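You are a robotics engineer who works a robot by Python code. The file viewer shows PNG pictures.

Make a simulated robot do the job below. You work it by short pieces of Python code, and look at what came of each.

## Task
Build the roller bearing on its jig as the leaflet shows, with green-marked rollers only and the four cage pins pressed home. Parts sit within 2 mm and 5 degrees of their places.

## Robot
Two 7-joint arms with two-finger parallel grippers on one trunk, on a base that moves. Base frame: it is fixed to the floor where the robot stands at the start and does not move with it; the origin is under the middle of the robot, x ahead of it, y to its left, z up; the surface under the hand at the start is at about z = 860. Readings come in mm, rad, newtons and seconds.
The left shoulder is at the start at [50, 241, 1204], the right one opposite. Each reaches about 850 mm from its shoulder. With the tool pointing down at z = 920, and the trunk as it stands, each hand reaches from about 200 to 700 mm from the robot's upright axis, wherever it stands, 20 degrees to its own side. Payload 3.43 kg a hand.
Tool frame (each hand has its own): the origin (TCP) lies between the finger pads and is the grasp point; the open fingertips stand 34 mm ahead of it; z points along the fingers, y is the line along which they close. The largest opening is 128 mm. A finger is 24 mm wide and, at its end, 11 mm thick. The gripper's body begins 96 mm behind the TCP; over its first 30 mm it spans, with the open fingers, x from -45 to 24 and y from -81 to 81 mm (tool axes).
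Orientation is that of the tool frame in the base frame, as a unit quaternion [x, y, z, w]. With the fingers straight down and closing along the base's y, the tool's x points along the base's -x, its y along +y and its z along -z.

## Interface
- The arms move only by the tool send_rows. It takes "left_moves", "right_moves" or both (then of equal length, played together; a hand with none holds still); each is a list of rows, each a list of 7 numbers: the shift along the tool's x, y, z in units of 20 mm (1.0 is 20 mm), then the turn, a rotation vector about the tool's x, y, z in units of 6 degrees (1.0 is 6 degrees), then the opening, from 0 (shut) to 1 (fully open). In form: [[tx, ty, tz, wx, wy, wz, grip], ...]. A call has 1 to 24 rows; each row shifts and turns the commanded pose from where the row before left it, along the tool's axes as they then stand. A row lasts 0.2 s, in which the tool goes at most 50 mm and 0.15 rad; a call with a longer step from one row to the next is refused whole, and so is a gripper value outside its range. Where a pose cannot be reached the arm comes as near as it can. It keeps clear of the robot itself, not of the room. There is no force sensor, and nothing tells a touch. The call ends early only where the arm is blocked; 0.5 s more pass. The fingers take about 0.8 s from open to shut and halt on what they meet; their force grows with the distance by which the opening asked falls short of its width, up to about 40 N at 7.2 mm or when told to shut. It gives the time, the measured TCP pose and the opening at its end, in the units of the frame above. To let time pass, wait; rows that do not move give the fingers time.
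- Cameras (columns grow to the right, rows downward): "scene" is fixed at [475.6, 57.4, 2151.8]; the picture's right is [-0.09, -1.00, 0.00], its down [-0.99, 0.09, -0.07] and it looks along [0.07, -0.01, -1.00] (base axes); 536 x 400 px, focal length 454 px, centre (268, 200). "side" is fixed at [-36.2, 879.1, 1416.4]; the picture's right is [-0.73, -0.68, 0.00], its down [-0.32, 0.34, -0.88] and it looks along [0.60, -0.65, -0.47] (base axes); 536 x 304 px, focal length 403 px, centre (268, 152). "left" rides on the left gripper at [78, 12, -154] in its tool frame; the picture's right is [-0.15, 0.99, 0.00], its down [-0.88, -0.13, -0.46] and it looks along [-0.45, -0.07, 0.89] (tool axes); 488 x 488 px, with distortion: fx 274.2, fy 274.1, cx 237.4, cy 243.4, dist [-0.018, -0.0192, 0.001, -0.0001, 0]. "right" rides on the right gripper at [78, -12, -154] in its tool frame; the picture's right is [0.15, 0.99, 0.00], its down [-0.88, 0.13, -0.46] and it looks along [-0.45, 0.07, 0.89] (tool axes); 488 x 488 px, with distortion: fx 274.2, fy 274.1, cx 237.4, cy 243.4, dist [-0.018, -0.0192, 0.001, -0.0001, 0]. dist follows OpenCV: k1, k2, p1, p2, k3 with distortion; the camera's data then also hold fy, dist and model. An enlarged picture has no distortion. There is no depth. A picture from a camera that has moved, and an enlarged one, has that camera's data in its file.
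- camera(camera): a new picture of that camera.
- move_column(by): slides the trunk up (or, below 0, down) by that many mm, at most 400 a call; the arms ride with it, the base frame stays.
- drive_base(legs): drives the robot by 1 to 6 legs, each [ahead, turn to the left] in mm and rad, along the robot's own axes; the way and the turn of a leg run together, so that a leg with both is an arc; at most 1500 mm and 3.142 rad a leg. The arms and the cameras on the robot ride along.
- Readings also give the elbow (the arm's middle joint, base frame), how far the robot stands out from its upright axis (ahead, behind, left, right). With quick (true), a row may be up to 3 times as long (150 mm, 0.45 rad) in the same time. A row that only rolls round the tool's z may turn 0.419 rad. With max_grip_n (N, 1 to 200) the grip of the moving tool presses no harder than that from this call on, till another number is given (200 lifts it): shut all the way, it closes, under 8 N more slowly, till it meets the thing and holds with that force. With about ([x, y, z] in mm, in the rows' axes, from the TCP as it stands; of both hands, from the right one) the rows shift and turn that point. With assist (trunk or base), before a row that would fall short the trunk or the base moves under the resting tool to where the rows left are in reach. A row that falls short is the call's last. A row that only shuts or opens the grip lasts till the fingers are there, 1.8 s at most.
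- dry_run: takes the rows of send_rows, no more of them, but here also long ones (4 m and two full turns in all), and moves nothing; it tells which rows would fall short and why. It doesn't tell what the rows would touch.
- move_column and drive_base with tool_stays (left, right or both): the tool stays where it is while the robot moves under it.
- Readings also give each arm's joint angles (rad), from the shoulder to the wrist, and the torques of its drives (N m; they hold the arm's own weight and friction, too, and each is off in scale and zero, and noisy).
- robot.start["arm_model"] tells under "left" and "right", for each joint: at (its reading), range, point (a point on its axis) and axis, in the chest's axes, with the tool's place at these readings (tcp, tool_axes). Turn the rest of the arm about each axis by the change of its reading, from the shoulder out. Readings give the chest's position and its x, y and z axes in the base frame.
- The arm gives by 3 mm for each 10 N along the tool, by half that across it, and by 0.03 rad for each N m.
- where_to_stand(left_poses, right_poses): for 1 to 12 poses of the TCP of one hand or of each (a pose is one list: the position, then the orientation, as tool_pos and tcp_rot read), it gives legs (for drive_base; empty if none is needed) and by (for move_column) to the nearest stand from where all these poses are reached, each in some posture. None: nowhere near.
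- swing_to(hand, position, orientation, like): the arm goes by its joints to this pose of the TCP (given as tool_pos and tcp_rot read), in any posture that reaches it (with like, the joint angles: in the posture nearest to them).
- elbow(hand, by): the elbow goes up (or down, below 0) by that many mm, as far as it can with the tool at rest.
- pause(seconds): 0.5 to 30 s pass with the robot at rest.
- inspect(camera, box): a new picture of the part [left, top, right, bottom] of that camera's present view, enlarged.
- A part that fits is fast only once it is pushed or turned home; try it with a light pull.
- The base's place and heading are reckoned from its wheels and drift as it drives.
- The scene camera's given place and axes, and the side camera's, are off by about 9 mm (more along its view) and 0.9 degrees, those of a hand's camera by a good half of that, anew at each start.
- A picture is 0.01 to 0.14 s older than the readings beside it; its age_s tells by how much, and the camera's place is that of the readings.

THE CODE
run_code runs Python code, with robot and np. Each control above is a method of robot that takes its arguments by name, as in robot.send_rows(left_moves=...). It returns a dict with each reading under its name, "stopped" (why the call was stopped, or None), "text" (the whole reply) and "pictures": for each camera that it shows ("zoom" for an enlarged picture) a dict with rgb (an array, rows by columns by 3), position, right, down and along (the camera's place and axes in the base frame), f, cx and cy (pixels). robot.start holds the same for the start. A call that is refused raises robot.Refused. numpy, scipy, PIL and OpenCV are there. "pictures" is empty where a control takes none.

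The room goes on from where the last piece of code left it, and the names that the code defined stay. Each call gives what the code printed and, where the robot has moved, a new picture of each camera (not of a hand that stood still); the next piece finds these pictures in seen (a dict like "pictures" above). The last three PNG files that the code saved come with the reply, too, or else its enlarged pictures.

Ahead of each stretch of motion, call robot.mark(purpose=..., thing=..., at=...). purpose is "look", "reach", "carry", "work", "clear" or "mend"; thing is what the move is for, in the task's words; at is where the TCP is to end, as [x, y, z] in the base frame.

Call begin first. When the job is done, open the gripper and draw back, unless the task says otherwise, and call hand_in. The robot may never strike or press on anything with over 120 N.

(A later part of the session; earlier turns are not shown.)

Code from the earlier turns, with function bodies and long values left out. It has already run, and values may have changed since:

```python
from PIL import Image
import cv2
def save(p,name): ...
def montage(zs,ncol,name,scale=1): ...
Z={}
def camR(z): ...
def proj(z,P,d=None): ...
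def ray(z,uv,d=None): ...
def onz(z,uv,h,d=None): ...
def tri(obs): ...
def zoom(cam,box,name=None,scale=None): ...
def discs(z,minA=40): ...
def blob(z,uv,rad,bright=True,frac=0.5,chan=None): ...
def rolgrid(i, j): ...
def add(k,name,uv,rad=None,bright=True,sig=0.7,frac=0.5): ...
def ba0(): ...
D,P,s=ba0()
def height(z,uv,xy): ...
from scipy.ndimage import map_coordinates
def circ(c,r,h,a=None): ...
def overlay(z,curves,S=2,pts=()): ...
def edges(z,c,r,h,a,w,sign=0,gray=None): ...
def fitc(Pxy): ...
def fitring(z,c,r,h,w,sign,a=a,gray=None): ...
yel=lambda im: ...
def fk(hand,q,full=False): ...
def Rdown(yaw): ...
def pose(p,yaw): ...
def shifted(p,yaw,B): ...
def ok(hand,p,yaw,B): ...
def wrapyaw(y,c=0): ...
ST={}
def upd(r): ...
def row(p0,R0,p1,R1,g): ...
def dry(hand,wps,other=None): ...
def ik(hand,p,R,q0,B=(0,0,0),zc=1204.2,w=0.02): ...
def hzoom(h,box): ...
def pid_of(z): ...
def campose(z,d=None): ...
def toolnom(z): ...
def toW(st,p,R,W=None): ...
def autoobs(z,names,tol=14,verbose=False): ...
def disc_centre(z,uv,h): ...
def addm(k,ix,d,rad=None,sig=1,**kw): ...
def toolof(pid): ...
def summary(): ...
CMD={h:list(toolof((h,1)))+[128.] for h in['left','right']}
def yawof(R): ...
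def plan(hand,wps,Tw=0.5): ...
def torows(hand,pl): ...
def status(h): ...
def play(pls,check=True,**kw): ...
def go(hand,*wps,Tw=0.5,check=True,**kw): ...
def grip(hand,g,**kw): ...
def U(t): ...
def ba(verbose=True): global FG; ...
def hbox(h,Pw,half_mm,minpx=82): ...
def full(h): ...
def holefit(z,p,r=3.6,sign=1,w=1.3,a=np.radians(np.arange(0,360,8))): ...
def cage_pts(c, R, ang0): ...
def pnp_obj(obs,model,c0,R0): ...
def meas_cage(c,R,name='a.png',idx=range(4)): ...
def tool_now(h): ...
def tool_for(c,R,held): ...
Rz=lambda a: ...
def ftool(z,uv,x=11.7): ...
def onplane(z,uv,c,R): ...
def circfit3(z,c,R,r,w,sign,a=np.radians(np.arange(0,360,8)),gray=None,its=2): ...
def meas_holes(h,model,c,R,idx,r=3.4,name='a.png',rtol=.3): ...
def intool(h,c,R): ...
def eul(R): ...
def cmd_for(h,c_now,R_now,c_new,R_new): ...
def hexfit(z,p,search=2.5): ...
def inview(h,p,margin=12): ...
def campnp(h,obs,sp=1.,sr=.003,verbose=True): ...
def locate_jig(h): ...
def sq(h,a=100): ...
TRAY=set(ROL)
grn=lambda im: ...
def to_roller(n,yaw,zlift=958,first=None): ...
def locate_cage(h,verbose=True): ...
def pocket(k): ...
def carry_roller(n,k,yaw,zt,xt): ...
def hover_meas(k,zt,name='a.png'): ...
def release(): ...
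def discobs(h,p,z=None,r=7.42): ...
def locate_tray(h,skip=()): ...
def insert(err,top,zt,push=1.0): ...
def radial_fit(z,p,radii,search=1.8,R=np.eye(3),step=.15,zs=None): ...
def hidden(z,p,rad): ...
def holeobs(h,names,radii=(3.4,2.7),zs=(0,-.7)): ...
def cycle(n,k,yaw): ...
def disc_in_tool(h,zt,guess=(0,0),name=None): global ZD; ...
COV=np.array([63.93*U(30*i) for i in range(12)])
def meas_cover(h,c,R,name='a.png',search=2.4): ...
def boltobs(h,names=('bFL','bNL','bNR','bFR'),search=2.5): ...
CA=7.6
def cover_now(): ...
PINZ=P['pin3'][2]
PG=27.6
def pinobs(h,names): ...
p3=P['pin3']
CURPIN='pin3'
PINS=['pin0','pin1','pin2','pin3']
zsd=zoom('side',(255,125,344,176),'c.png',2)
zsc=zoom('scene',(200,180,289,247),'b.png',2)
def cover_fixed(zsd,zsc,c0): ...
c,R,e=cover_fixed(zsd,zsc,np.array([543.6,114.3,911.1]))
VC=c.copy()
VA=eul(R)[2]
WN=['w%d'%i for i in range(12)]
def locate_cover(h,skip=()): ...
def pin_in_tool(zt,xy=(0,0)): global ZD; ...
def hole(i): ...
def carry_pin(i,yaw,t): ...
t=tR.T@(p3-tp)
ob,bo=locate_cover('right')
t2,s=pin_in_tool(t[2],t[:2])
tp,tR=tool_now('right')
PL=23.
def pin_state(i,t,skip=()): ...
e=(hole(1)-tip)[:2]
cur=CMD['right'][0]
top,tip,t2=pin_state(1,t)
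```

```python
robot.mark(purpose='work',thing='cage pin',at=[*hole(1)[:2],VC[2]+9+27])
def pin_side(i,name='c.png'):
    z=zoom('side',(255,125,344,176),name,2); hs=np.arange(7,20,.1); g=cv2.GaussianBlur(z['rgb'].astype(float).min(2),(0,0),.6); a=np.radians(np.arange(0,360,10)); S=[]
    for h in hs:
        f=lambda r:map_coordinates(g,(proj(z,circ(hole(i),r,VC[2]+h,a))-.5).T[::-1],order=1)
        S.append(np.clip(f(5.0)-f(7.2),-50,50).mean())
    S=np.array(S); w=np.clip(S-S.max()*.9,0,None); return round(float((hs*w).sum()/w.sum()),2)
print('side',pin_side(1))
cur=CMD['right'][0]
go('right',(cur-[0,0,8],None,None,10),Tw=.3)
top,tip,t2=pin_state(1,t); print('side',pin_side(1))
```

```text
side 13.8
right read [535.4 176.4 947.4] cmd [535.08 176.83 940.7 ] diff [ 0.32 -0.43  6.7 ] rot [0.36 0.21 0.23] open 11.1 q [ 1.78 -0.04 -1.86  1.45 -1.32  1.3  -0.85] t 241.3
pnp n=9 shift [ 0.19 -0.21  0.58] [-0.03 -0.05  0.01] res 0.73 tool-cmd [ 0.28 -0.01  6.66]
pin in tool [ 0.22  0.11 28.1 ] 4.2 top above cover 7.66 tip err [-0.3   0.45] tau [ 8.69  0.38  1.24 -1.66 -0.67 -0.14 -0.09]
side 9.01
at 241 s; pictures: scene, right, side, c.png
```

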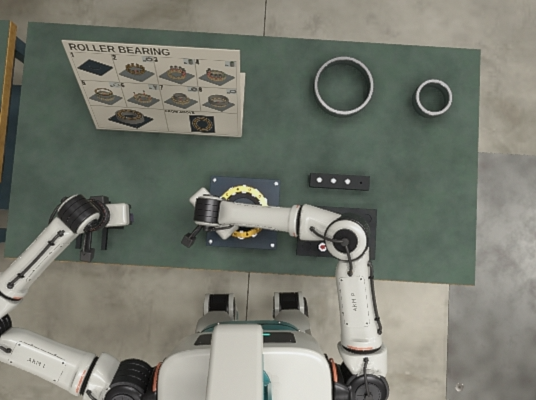

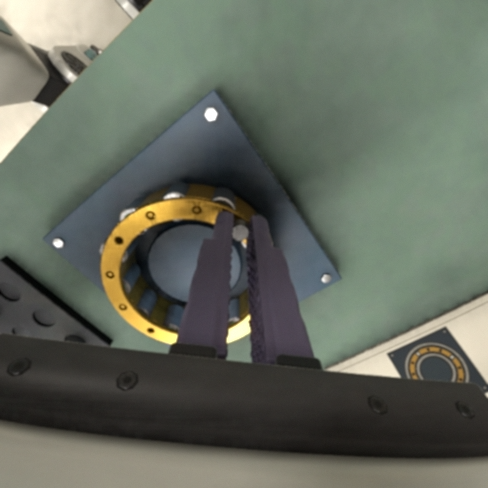

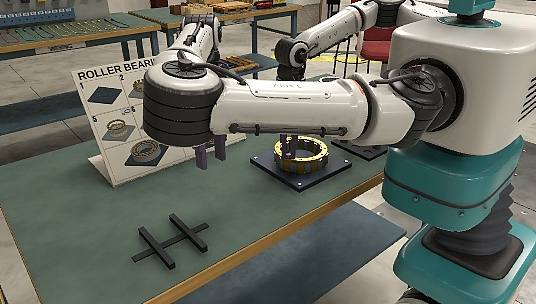

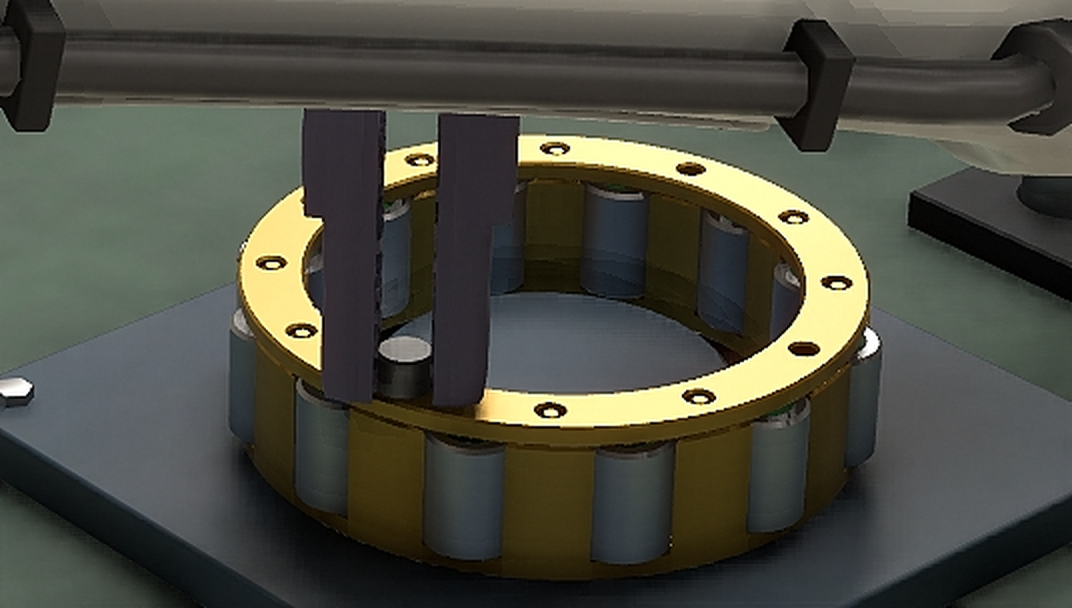

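```python
cur=CMD['right'][0]
go('right',(cur-[0,0,3.5],None,None,10),Tw=.2)
top,tip,t2=pin_state(1,t); print('side',pin_side(1))
```

```text
right read [535.3 176.5 947.3] cmd [535.08 176.83 937.2 ] diff [ 0.22 -0.33 10.1 ] rot [ 0.21 -0.1   0.08] open 11.1 q [ 1.78 -0.04 -1.86  1.45 -1.32  1.3  -0.85] t 242.3
pnp n=9 shift [ 0.01 -0.5   0.21] [0.1  0.09 0.  ] res 0.88 tool-cmd [ 0.2   0.   10.03]
pin in tool [ 0.22  0.13 28.1 ] 4.2 top above cover 7.53 tip err [-0.37  0.45] tau [ 6.9  -0.73 -0.13 -0.75 -0.39 -0.37  0.  ]
side 8.99
at 242 s; pictures: scene, side, c.png
```

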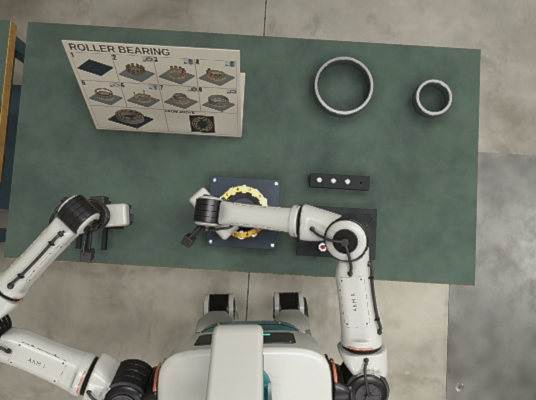

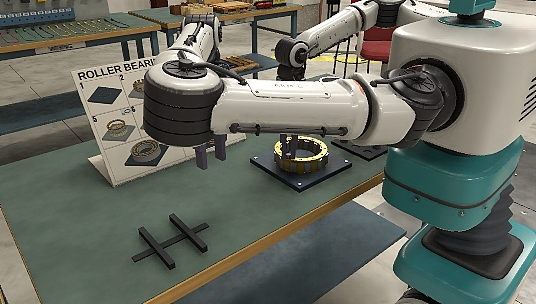

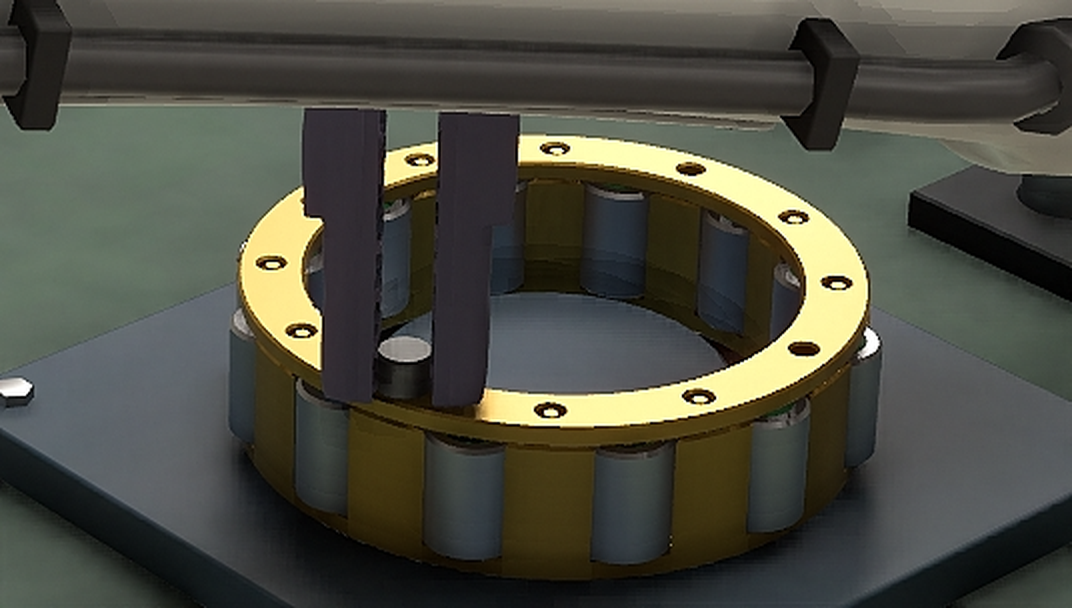

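```python
DONE=[]
def pin_release(i):
    tp,tR=tool_now('right'); cur=CMD['right'][0]
    robot.mark(purpose='clear',thing='cage pin',at=list(tp+[0,0,30]))
    go('right',([cur[0],cur[1],tp[2]-.3],None,None,35),Tw=.2); grip('right',22); DONE.append('w%d'%(3*i))
def pin_cycle(n,i,yaw=-52.8):
    global CURPIN
    CURPIN=n; p=P[n]; cur=CMD['right'][0]; print('==',n,'->',i)
    robot.mark(purpose='reach',thing='cage pin',at=[p[0],p[1],PINZ+PG])
    go('right',([cur[0],cur[1],982],None,None,120),([p[0],p[1],972],yaw,22,220),([p[0],p[1],PINZ+PG+14],None,None,110),([p[0],p[1],PINZ+PG+.3],None,None,40),Tw=.45)
    full('right'); ob=pinobs('right',PINS)
    for m in TRAY:
        if inview('right',P[m],20):
            o=discobs('right',P[m])
            if o: ob.append((o[0],m,o[1],4.))
    ob+=boltobs('right'); campnp('right',ob); tp,tR=tool_now('right'); t=tR.T@(p-tp); t,s=pin_in_tool(t[2],t[:2]); print('pin in tool',t,round(s,1),[o[1] for o in ob])
    assert abs(t[1])<2.2 and abs(t[0])<3.5 and 25.5<t[2]<29.5
    PINS.remove(n); carry_pin(i,yaw,t)
    assert abs(ST['right']['g']-11.2)<.8
    top,tip,t2=pin_state(i,t,DONE); e=(hole(i)-tip)[:2]; cur=CMD['right'][0]; assert np.hypot(*e)<3
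    hgt=tip[2]-VC[2]
    go('right',([*(cur[:2]+e),cur[2]-max(hgt-2.5,.5)],None,None,12),([*(cur[:2]+e),cur[2]-hgt-5.5],None,None,15),Tw=.3)
    top,tip,t2=pin_state(i,t,DONE); tp,_=tool_now('right')
    assert top[2]-VC[2]<21 and np.hypot(*(hole(i)-tip)[:2])<1.0 and abs(t2[0]-t[0])<1
    press_pin(i,t)
def press_pin(i,t):
    robot.mark(purpose='work',thing='cage pin',at=[*hole(i)[:2],VC[2]+9+t[2]])
    cur=CMD['right'][0]; zend=VC[2]+7.6+t[2]-9.5
    go('right',([cur[0],cur[1],zend+5],None,None,18),([cur[0],cur[1],zend],None,None,10),Tw=.3)
    top,tip,t2=pin_state(i,t,DONE); print('side',pin_side(i))
PINS.remove('pin3'); pin_release(1)
pin_cycle('pin2',0)
```

```text
right read [535.3 176.6 947.3] cmd [535.08 176.83 946.93] diff [ 0.22 -0.23  0.37] rot [ 0.05 -0.15  0.08] open 11.1 q [ 1.78 -0.04 -1.86  1.46 -1.32  1.3  -0.84] t 243.1
right read [534.7 174.9 947.5] cmd [535.08 176.83 946.93] diff [-0.38 -1.93  0.57] rot [ 0.1  -0.05  0.08] open 22.6 q [ 1.78 -0.04 -1.86  1.46 -1.32  1.3  -0.84] t 243.9
== pin2 -> 0
right read [ 607.2 -188.3  914.5] cmd [ 607.98 -187.63  915.61] diff [-0.78 -0.67 -1.11] rot [ 0.05 -0.15  0.08] open 22.6 q [ 1.76  0.82 -2.    1.58 -1.44  1.28 -1.57] t 247.4
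pnp n=4 shift [0.15 0.18 0.48] [-0.    0.02 -0.04] res 0.4 tool-cmd [-0.69  0.38 -0.32]
pin in tool [-0.81  0.3  27.58] 6.7 ['pin0', 'pin1', 'pin2', 'rol13']
right read [ 605.2 -188.5  915. ] cmd [ 607.98 -187.63  915.61] diff [-2.78 -0.87 -0.61] rot [ 0.05 -0.15  0.08] open 11.1 q [ 1.76  0.82 -2.    1.58 -1.44  1.28 -1.57] t 248.2
right read [605.7 121.8 966.8] cmd [606.27 123.69 967.18] diff [-0.57 -1.89 -0.38] rot [ 0.05 -0.15  0.08] open 11.1 q [ 1.79  0.05 -1.87  1.29 -1.28  1.36 -1.1 ] t 251.9
pnp n=13 shift [0.17 0.09 1.02] [0.03 0.04 0.06] res 0.76 tool-cmd [-0.58 -1.15  0.53]
pin in tool [-1.78 -0.06 27.58] 3.8 top above cover 28.53 tip err [0.06 1.97] tau [15.65  0.79  5.37 -1.46 -0.16 -0.12  0.05]
right read [606.9 123.8 960. ] cmd [606.33 125.65 956.15] diff [ 0.57 -1.85  3.85] rot [-0.15 -0.05  0.08] open 11.1 q [ 1.77  0.04 -1.87  1.28 -1.29  1.36 -1.1 ] t 253.3
pnp n=12 shift [-0.5   0.04  0.14] [-0.02  0.07  0.01] res 0.98 tool-cmd [-0.17 -0.56  4.18]
pin in tool [-1.82  0.05 27.58] 3.6 top above cover 21.16 tip err [-0.59 -0.45] tau [12.25 -0.12  4.2  -1.18 -0.01 -0.81 -0.08]
Traceback (most recent call last):
  File "code72", line 33, in <module>
    pin_cycle('pin2',0)
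    ~~~~~~~~~^^^^^^^^^^
  File "code72", line 25, in pin_cycle
    assert top[2]-VC[2]<21 and np.hypot(*(hole(i)-tip)[:2])<1.0 and abs(t2[0]-t[0])<1
           ^^^^^^^^^^^^^^^^^^^^^^^^^^^^^^^^^^^^^^^^^^^^^^^^^^^^^^^^^^^^^^^^^^^^^^^^^^
AssertionError
at 253 s; pictures: scene, right, side, 1259_zoom.png, 1260_zoom.png, 1261_zoom.png
```

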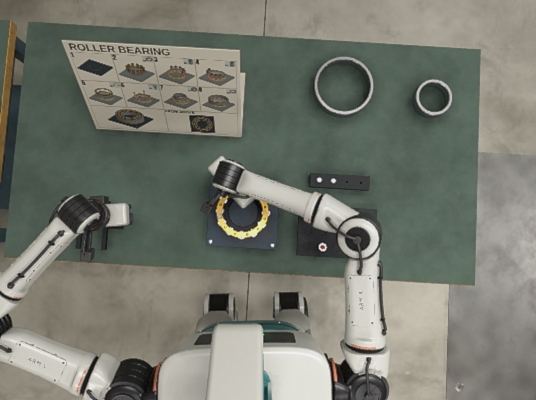

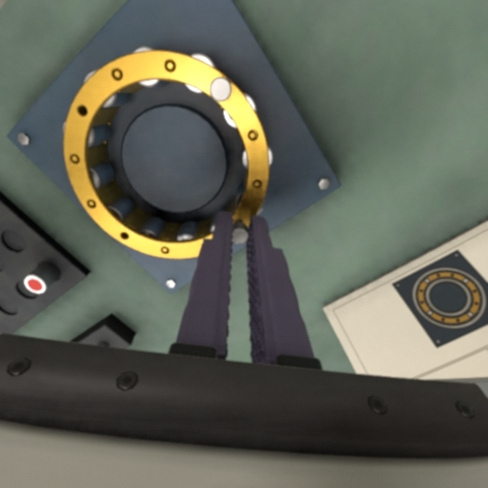

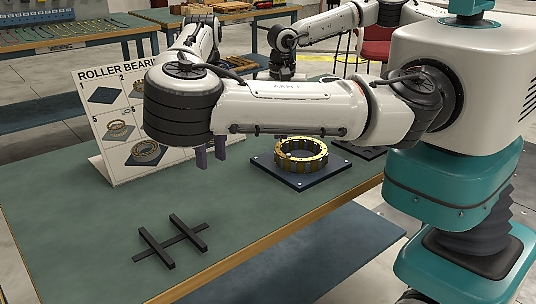

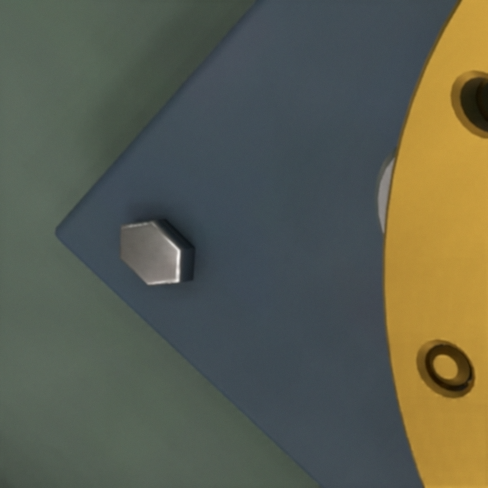

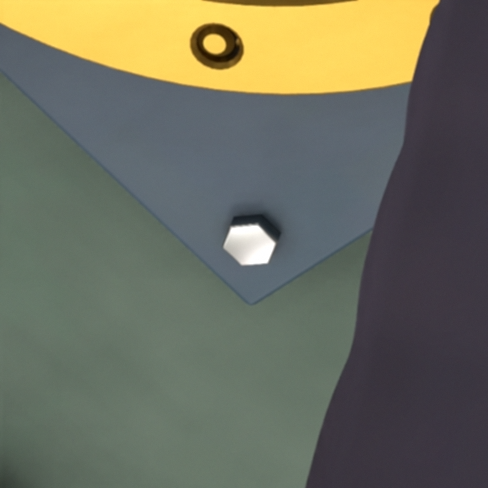

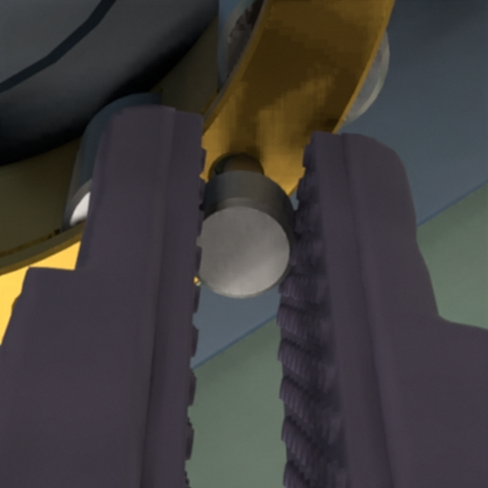

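```python
t=np.array([-1.8,0,27.58]); cur=CMD['right'][0]
go('right',(cur+[-.8,-.7,2.0],None,None,10),(cur+[-.8,-.7,0],None,None,10),Tw=.2)
top,tip,t2=pin_state(0,t,DONE); z=zoom('side',(255,115,344,166),'c.png',2); Image.fromarray(ZD['rgb']).save('a.png')
```

```text
right read [604.9 121.3 957.3] cmd [605.53 124.95 956.15] diff [-0.63 -3.65  1.15] rot [-0.05 -0.1  -0.02] open 11.1 q [ 1.77  0.04 -1.88  1.29 -1.29  1.35 -1.09] t 254.2
pnp n=12 shift [0.74 1.01 0.56] [-0.04  0.07 -0.07] res 0.81 tool-cmd [-0.03 -0.86  1.6 ]
pin in tool [-1.77  0.07 27.58] 3.6 top above cover 18.57 tip err [0.06 0.45] tau [14.62 -0.23  5.43 -0.53  0.59 -0.61 -0.03]
at 254 s; pictures: scene, side, c.png, a.png
```

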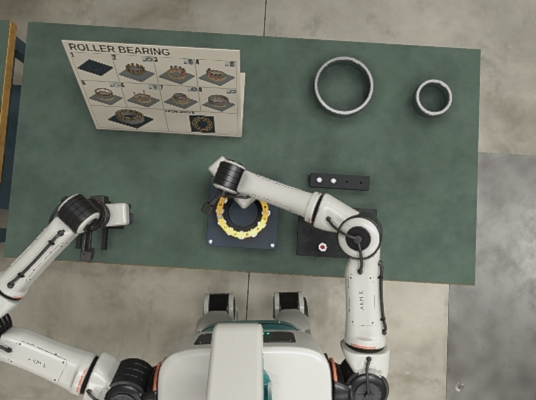

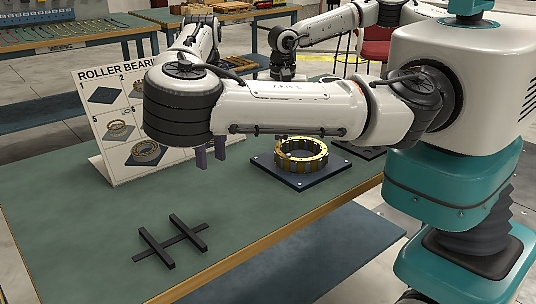

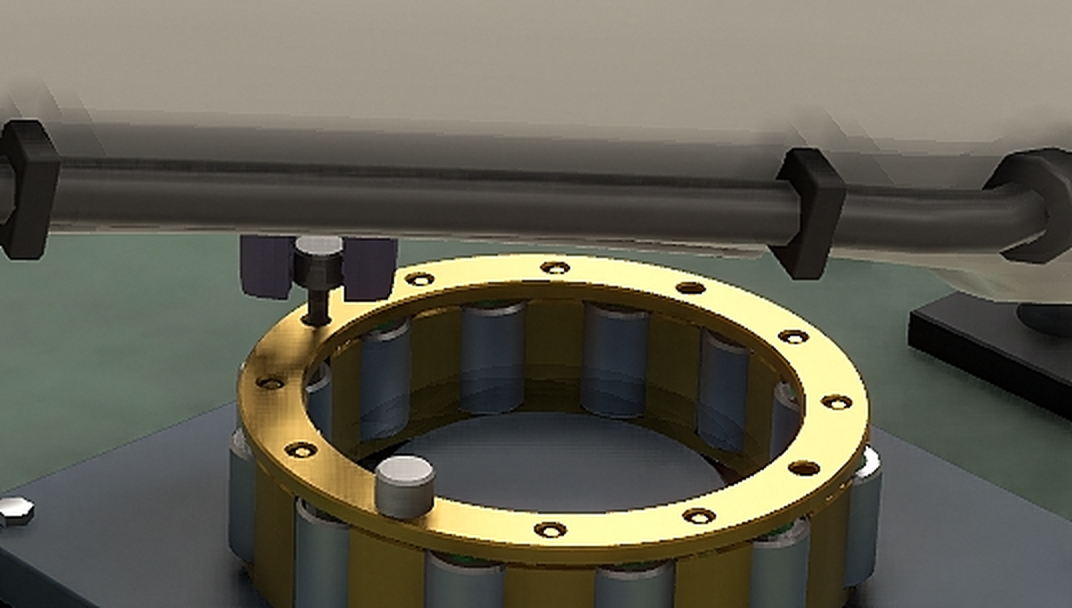

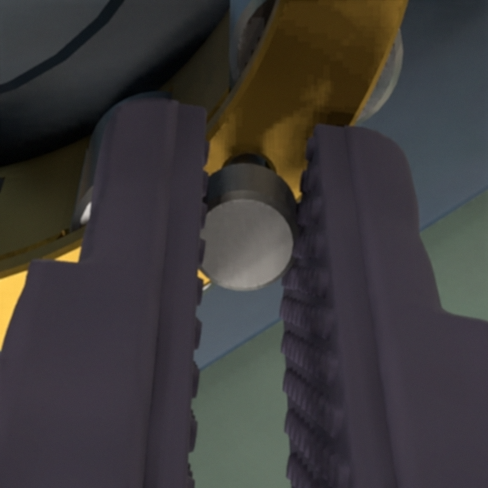

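```python
def press_pin(i,t,e=(0,0)):
    robot.mark(purpose='work',thing='cage pin',at=[*hole(i)[:2],VC[2]+9+t[2]])
    cur=CMD['right'][0]; zend=VC[2]+8.0+t[2]-9.5; xy=cur[:2]+e
    go('right',([*xy,cur[2]-2],None,None,10),([*xy,zend+5],None,None,18),([*xy,zend],None,None,10),Tw=.3)
    top,tip,t2=pin_state(i,t,DONE); s=pin_side(i); print('side',s); return s
s=press_pin(0,t,np.array([0,.4]))
```

```text
right read [605.6 123.9 946.1] cmd [605.53 125.35 937.68] diff [ 0.07 -1.45  8.42] rot [-0.05 -0.1  -0.02] open 11.1 q [ 1.75  0.04 -1.89  1.28 -1.31  1.33 -1.09] t 256.2
pnp n=11 shift [0.01 0.31 0.23] [-0.01  0.12 -0.01] res 0.71 tool-cmd [ 0.12 -1.08  9.07]
pin in tool [-1.81  0.14 27.58] 3.8 top above cover 7.58 tip err [-0.19  0.28] tau [ 7.07 -1.5   1.88 -0.44  0.02 -1.37 -0.06]
side 8.74
at 256 s; pictures: scene, right, side, c.png
```

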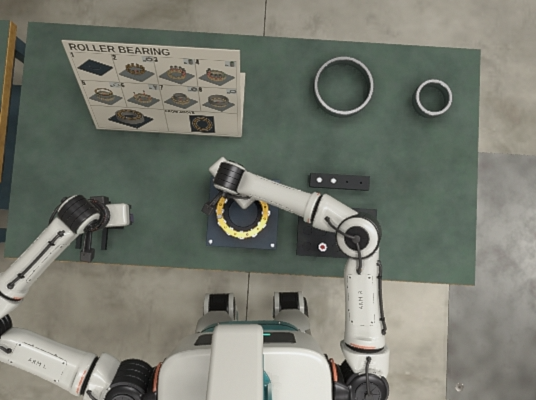

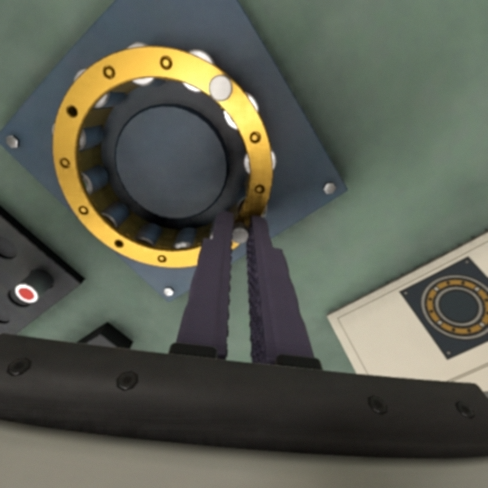

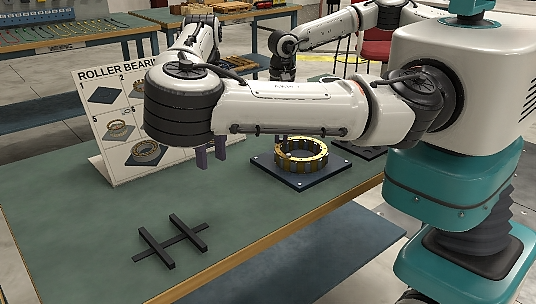

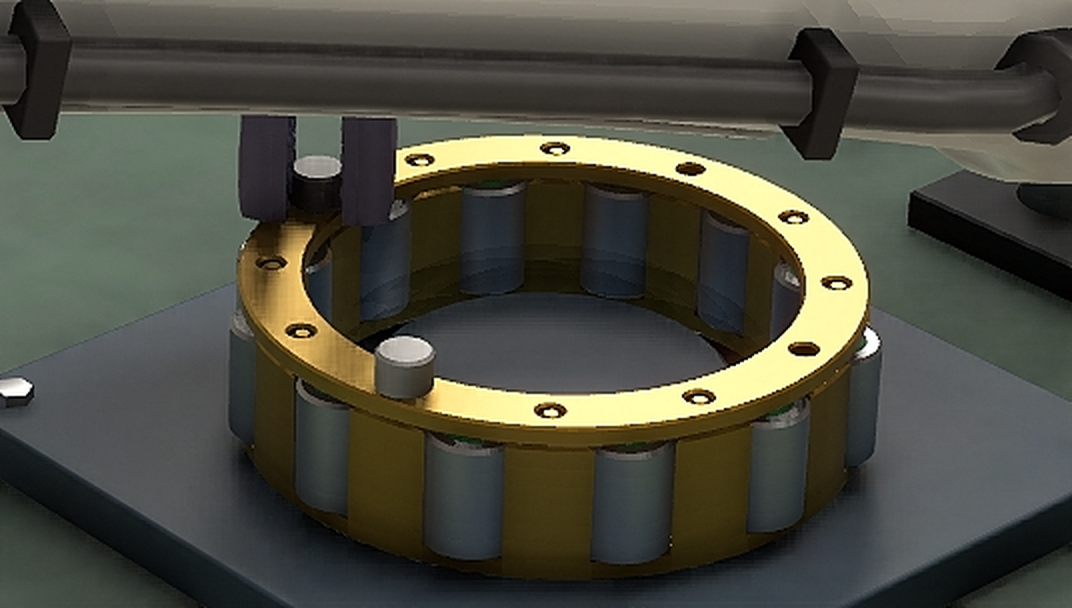

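```python
def pin_cycle(n,i,yaw=-52.8):
    global CURPIN
    CURPIN=n; p=P[n]; cur=CMD['right'][0]; print('==',n,'->',i)
    robot.mark(purpose='reach',thing='cage pin',at=[p[0],p[1],PINZ+PG])
    go('right',([cur[0],cur[1],985],None,None,120),([p[0],p[1],975],yaw,22,220),([p[0],p[1],PINZ+PG+14],None,None,110),([p[0],p[1],PINZ+PG+.6],None,None,40),Tw=.45)
    full('right'); ob=pinobs('right',PINS)
    for m in TRAY:
        if inview('right',P[m],20):
            o=discobs('right',P[m])
            if o: ob.append((o[0],m,o[1],4.))
    ob+=boltobs('right'); campnp('right',ob); tp,tR=tool_now('right'); t=tR.T@(p-tp); t,s=pin_in_tool(t[2],t[:2]); print('pin in tool',t,round(s,1),[o[1] for o in ob])
    assert abs(t[1])<2.2 and abs(t[0])<3.5 and 25.8<t[2]<30
    PINS.remove(n); carry_pin(i,yaw,t)
    assert abs(ST['right']['g']-11.2)<.8
    top,tip,t2=pin_state(i,t,DONE); t=t2; e=(hole(i)-tip)[:2]*.8; cur=CMD['right'][0]; assert np.hypot(*e)<3
    hgt=tip[2]-VC[2]
    go('right',([*(cur[:2]+e),cur[2]-max(hgt-2.5,.5)],None,None,12),([*(cur[:2]+e),cur[2]-hgt-5.0],None,None,15),Tw=.3)
    top,tip,t2=pin_state(i,t,DONE); e=(hole(i)-tip)[:2]
    if top[2]-VC[2]>20.3 and np.hypot(*e)<1.5:
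        cur=CMD['right'][0]; go('right',(cur+[*e*1.2,2.0],None,None,10),(cur+[*e*1.2,0],None,None,10),Tw=.2)
        top,tip,t2=pin_state(i,t,DONE); e=(hole(i)-tip)[:2]
    assert top[2]-VC[2]<20.3 and np.hypot(*e)<1.0 and abs(t2[0]-t[0])<1
    return press_pin(i,t,e*.8)
pin_release(0)
s=pin_cycle('pin1',2)
```

```text
right read [605.7 123.9 946.1] cmd [605.53 125.35 946.46] diff [ 0.17 -1.45 -0.36] rot [-0.05 -0.1  -0.02] open 11.1 q [ 1.76  0.04 -1.9   1.29 -1.29  1.32 -1.09] t 257.1
right read [604.7 126.1 946.6] cmd [605.53 125.35 946.46] diff [-0.83  0.75  0.14] rot [-0.05 -0.1   0.08] open 22.3 q [ 1.76  0.04 -1.9   1.29 -1.29  1.32 -1.09] t 257.9
== pin1 -> 2
right read [ 613.6 -147.5  916. ] cmd [ 613.38 -148.02  915.91] diff [0.22 0.52 0.09] rot [-0.15 -0.05 -0.02] open 22.3 q [ 1.77  0.72 -2.01  1.57 -1.42  1.27 -1.48] t 261.0
pnp n=3 shift [-0.74 -0.27  0.7 ] [-0.02  0.04  0.05] res 0.12 tool-cmd [-0.28 -0.17  0.47]
pin in tool [ 0.09  0.34 28.68] 6.6 ['pin0', 'pin1', 'bFR']
right read [ 613.6 -147.6  915.9] cmd [ 613.38 -148.02  915.91] diff [ 0.22  0.42 -0.01] rot [-0.15 -0.05 -0.02] open 10.7 q [ 1.77  0.72 -2.01  1.57 -1.42  1.27 -1.48] t 261.8
right read [477.4 105.4 968.6] cmd [480.09 105.87 968.28] diff [-2.69 -0.47  0.32] rot [-0.15 -0.05 -0.02] open 10.7 q [ 1.9   0.2  -1.88  1.87 -1.32  1.26 -0.69] t 265.2
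pnp n=9 shift [ 0.99 -0.5  -0.01] [-0.03 -0.   -0.02] res 1.11 tool-cmd [-1.23 -0.72  0.47]
pin in tool [-0.02  0.06 28.68] 4.0 top above cover 28.47 tip err [1.06 0.88] tau [13.22  1.29  5.69 -1.63  0.01  0.09 -0.05]
right read [480.6 105.4 959.2] cmd [480.94 106.58 957.81] diff [-0.34 -1.18  1.39] rot [-0.1   0.05 -0.07] open 10.6 q [ 1.88  0.19 -1.89  1.86 -1.34  1.25 -0.69] t 266.8
pnp n=8 shift [ 0.11 -0.19  0.38] [-0.02  0.08  0.08] res 1.03 tool-cmd [-0.36 -0.8   1.07]
pin in tool [-0.05 -0.11 28.68] 3.8 top above cover 18.60 tip err [-0.41  0.5 ] tau [12.69 -0.12  5.02 -1.45 -0.31 -0.67 -0.01]
right read [479.7 106.9 947.1] cmd [480.61 106.98 938.78] diff [-0.91 -0.08  8.32] rot [-0.1  -0.21 -0.07] open 11.3 q [ 1.86  0.18 -1.91  1.86 -1.37  1.23 -0.68] t 268.7
pnp n=8 shift [-0.35 -0.79  0.22] [-0.01  0.02  0.08] res 1.08 tool-cmd [-0.7  -0.8   8.67]
pin in tool [-0.45  0.22 28.68] 3.8 top above cover 7.17 tip err [-0.41  0.26] tau [ 6.13 -1.48  1.07 -1.16 -0.76 -1.32 -0.01]
side 9.22
at 269 s; pictures: scene, right, side, c.png
```

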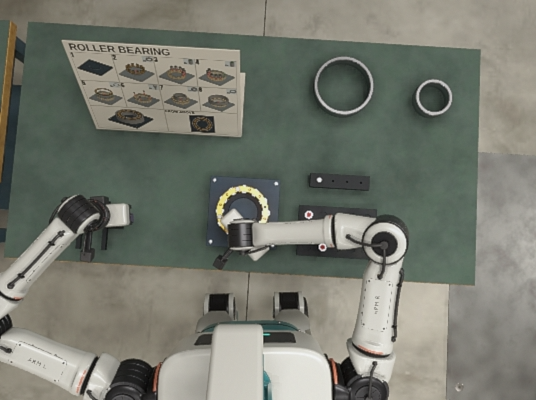

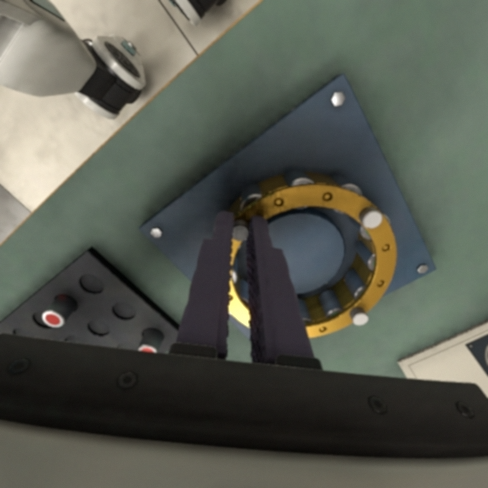

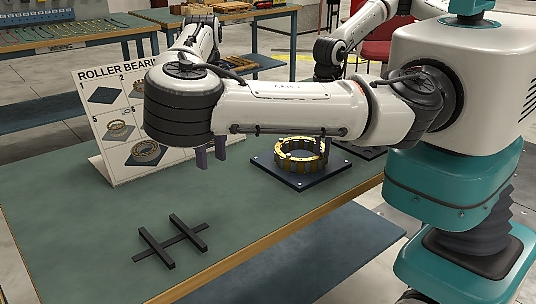

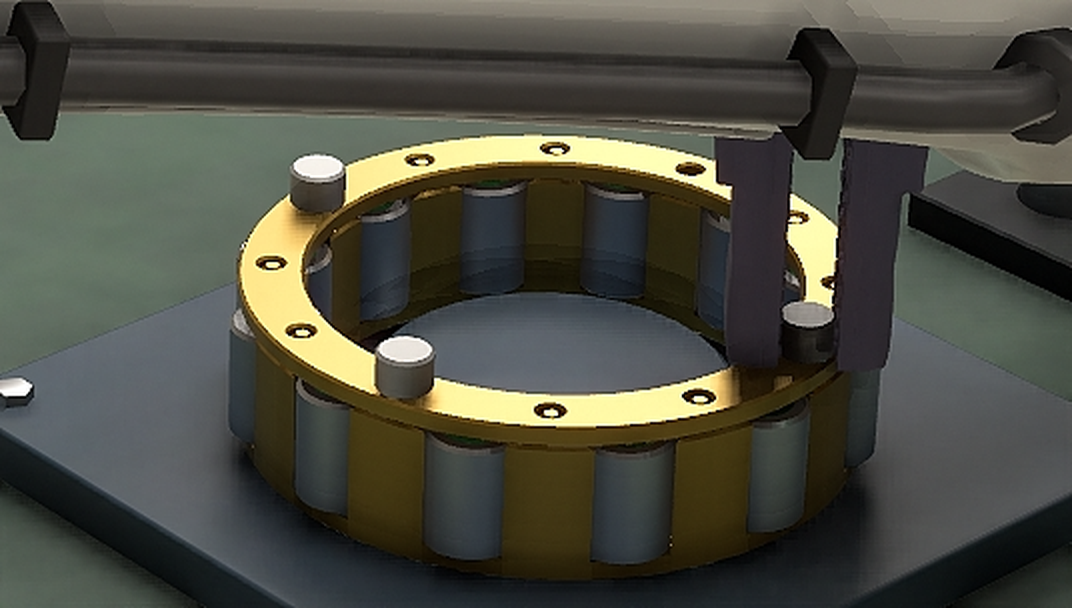

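```python
pin_release(2)
s=pin_cycle('pin0',3)
print([pin_side(i) for i in range(4)])
```

```text
right read [479.8 106.8 947. ] cmd [480.61 106.98 947.15] diff [-0.81 -0.18 -0.15] rot [-0.31 -0.1   0.08] open 11.3 q [ 1.86  0.19 -1.91  1.86 -1.36  1.23 -0.68] t 269.5
right read [480.9 106.9 947.3] cmd [480.61 106.98 947.15] diff [ 0.29 -0.08  0.15] rot [-0.15 -0.05 -0.18] open 22.8 q [ 1.86  0.19 -1.91  1.86 -1.37  1.23 -0.68] t 270.3
== pin0 -> 3
right read [ 617.6 -109.7  915.7] cmd [ 618.75 -108.36  915.91] diff [-1.15 -1.34 -0.21] rot [-0.15 -0.05 -0.18] open 22.8 q [ 1.75  0.63 -1.99  1.54 -1.41  1.27 -1.41] t 273.4
pnp n=3 shift [ 0.46 -0.12  0.46] [ 0.07 -0.04  0.07] res 2.4 tool-cmd [-0.27 -0.98 -0.33]
pin in tool [ 0.58  0.85 27.89] 6.7 ['pin0', 'rol20', 'bFR']
right read [ 618.4 -108.7  913.9] cmd [ 618.75 -108.36  915.91] diff [-0.35 -0.34 -2.01] rot [-0.1   0.05 -0.18] open 11.4 q [ 1.75  0.62 -1.99  1.54 -1.41  1.27 -1.41] t 274.1
right read [551.2  52.6 966.9] cmd [552.3   50.66 967.49] diff [-1.1   1.94 -0.59] rot [-0.15 -0.05 -0.18] open 11.4 q [ 1.85  0.32 -1.9   1.71 -1.33  1.31 -0.97] t 277.0
pnp n=10 shift [-0.01  0.21  0.77] [-0.05  0.02 -0.01] res 0.99 tool-cmd [-0.95  2.25  0.18]
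pin in tool [-0.11  0.01 27.89] 3.7 top above cover 28.18 tip err [ 0.58 -1.58] tau [14.15  0.68  5.73 -1.17 -0.04 -0.1  -0.07]
right read [552.4  50.6 958.9] cmd [552.77  49.4  957.32] diff [-0.37  1.2   1.58] rot [ 0.2   0.15 -0.18] open 11.4 q [ 1.84  0.33 -1.91  1.7  -1.34  1.29 -0.97] t 278.5
pnp n=10 shift [-0.64  0.26 -0.64] [-0.08  0.01 -0.  ] res 0.82 tool-cmd [-0.73  1.37  1.09]
pin in tool [-0.1  -0.   27.89] 3.8 top above cover 18.92 tip err [0.   0.35] tau [13.28  0.75  4.43 -1.76 -0.6   0.23 -0.02]
right read [552.4  50.3 948.4] cmd [552.77  49.68 937.99] diff [-0.37  0.62 10.41] rot [ 0.    0.   -0.18] open 11.4 q [ 1.83  0.32 -1.94  1.7  -1.35  1.26 -0.97] t 280.4
pnp n=9 shift [-0.16  0.32  0.26] [-0.07  0.05  0.06] res 0.99 tool-cmd [-0.85  1.28 10.15]
pin in tool [-0.12 -0.03 27.89] 4.1 top above cover 8.65 tip err [-0.06  0.28] tau [ 7.03  0.07  0.21 -1.18 -0.97 -0.6  -0.02]
side 8.57
[8.82, 8.99, 8.71, 8.56]
at 280 s; pictures: scene, right, side, c.png
```

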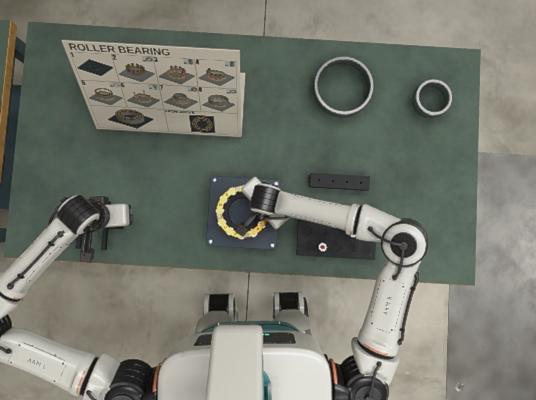

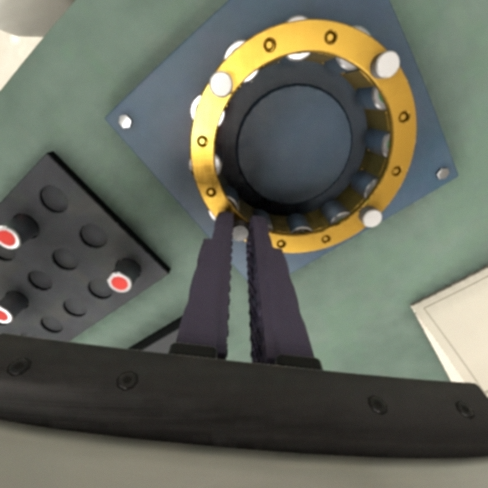

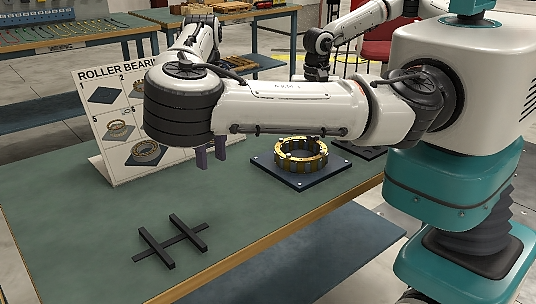

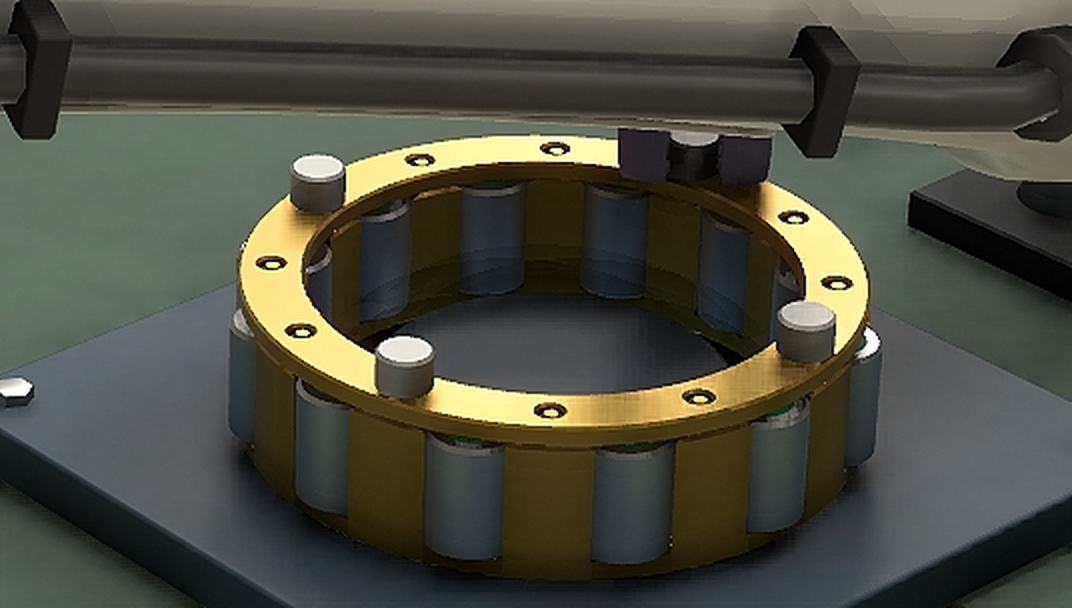

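```python
pin_release(3)
RG={}
for k,c0,ri,ro in [('outer',[883,-201],76.9,83.5),('inner',[829,-456],44.5,51.1)]:
    best=[]
    for h in np.arange(896,901.1,1):
        a1,_=fitring(Z['s_'+k],c0,ro,h,3,-1); 
        aa=np.radians(np.r_[np.arange(0,360,4)]); a2,r2=fitring(Z['d_'+k],a1[:2],ri,h,2.5,1,a=np.radians(np.arange(60,200,3)))
        best.append((h,a1,a2))
    zs2=Z['s_'+k]; a1,_=fitring(zs2,c0,ro,898.5,3,-1); a0,_=fitring(zs2,c0,ri,898.5,3,1); RG[k]=a1[:2]; print(k,a0,a1)
ims=[]
for k,ri,ro in [('outer',75.6,84.6),('inner',43.3,52.3)]:
    c=RG[k]; ims.append(overlay(Z['d_'+k],[circ(c,ro-1.1,898.5),circ(c,ro,860.8),circ(c,ri+1.2,898.5)],2))
montage(ims,1,'a.png')
ims=[overlay(Z['s_'+k],[circ(RG[k],ri,897.3),circ(RG[k],ro,897.3)],2) for k,ri,ro in [('outer',75.6,84.6),('inner',43.3,52.3)]]
montage(ims,2,'b.png',.8)
```

```text
right read [552.4  50.4 948.4] cmd [552.77  49.68 947.84] diff [-0.37  0.72  0.56] rot [ 0.    0.   -0.18] open 11.4 q [ 1.84  0.32 -1.94  1.71 -1.35  1.26 -0.97] t 281.2
right read [552.4  50.2 948.4] cmd [552.77  49.68 947.84] diff [-0.37  0.52  0.56] rot [-0.15 -0.05 -0.18] open 22.7 q [ 1.84  0.32 -1.94  1.71 -1.35  1.26 -0.96] t 282.0
outer [ 883.86 -200.42   76.87] [ 883.83 -200.44   83.46]
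inner [ 830.29 -454.83   44.52] [ 830.3  -454.81   51.05]
at 282 s; pictures: scene, right, side, a.png, b.png
```

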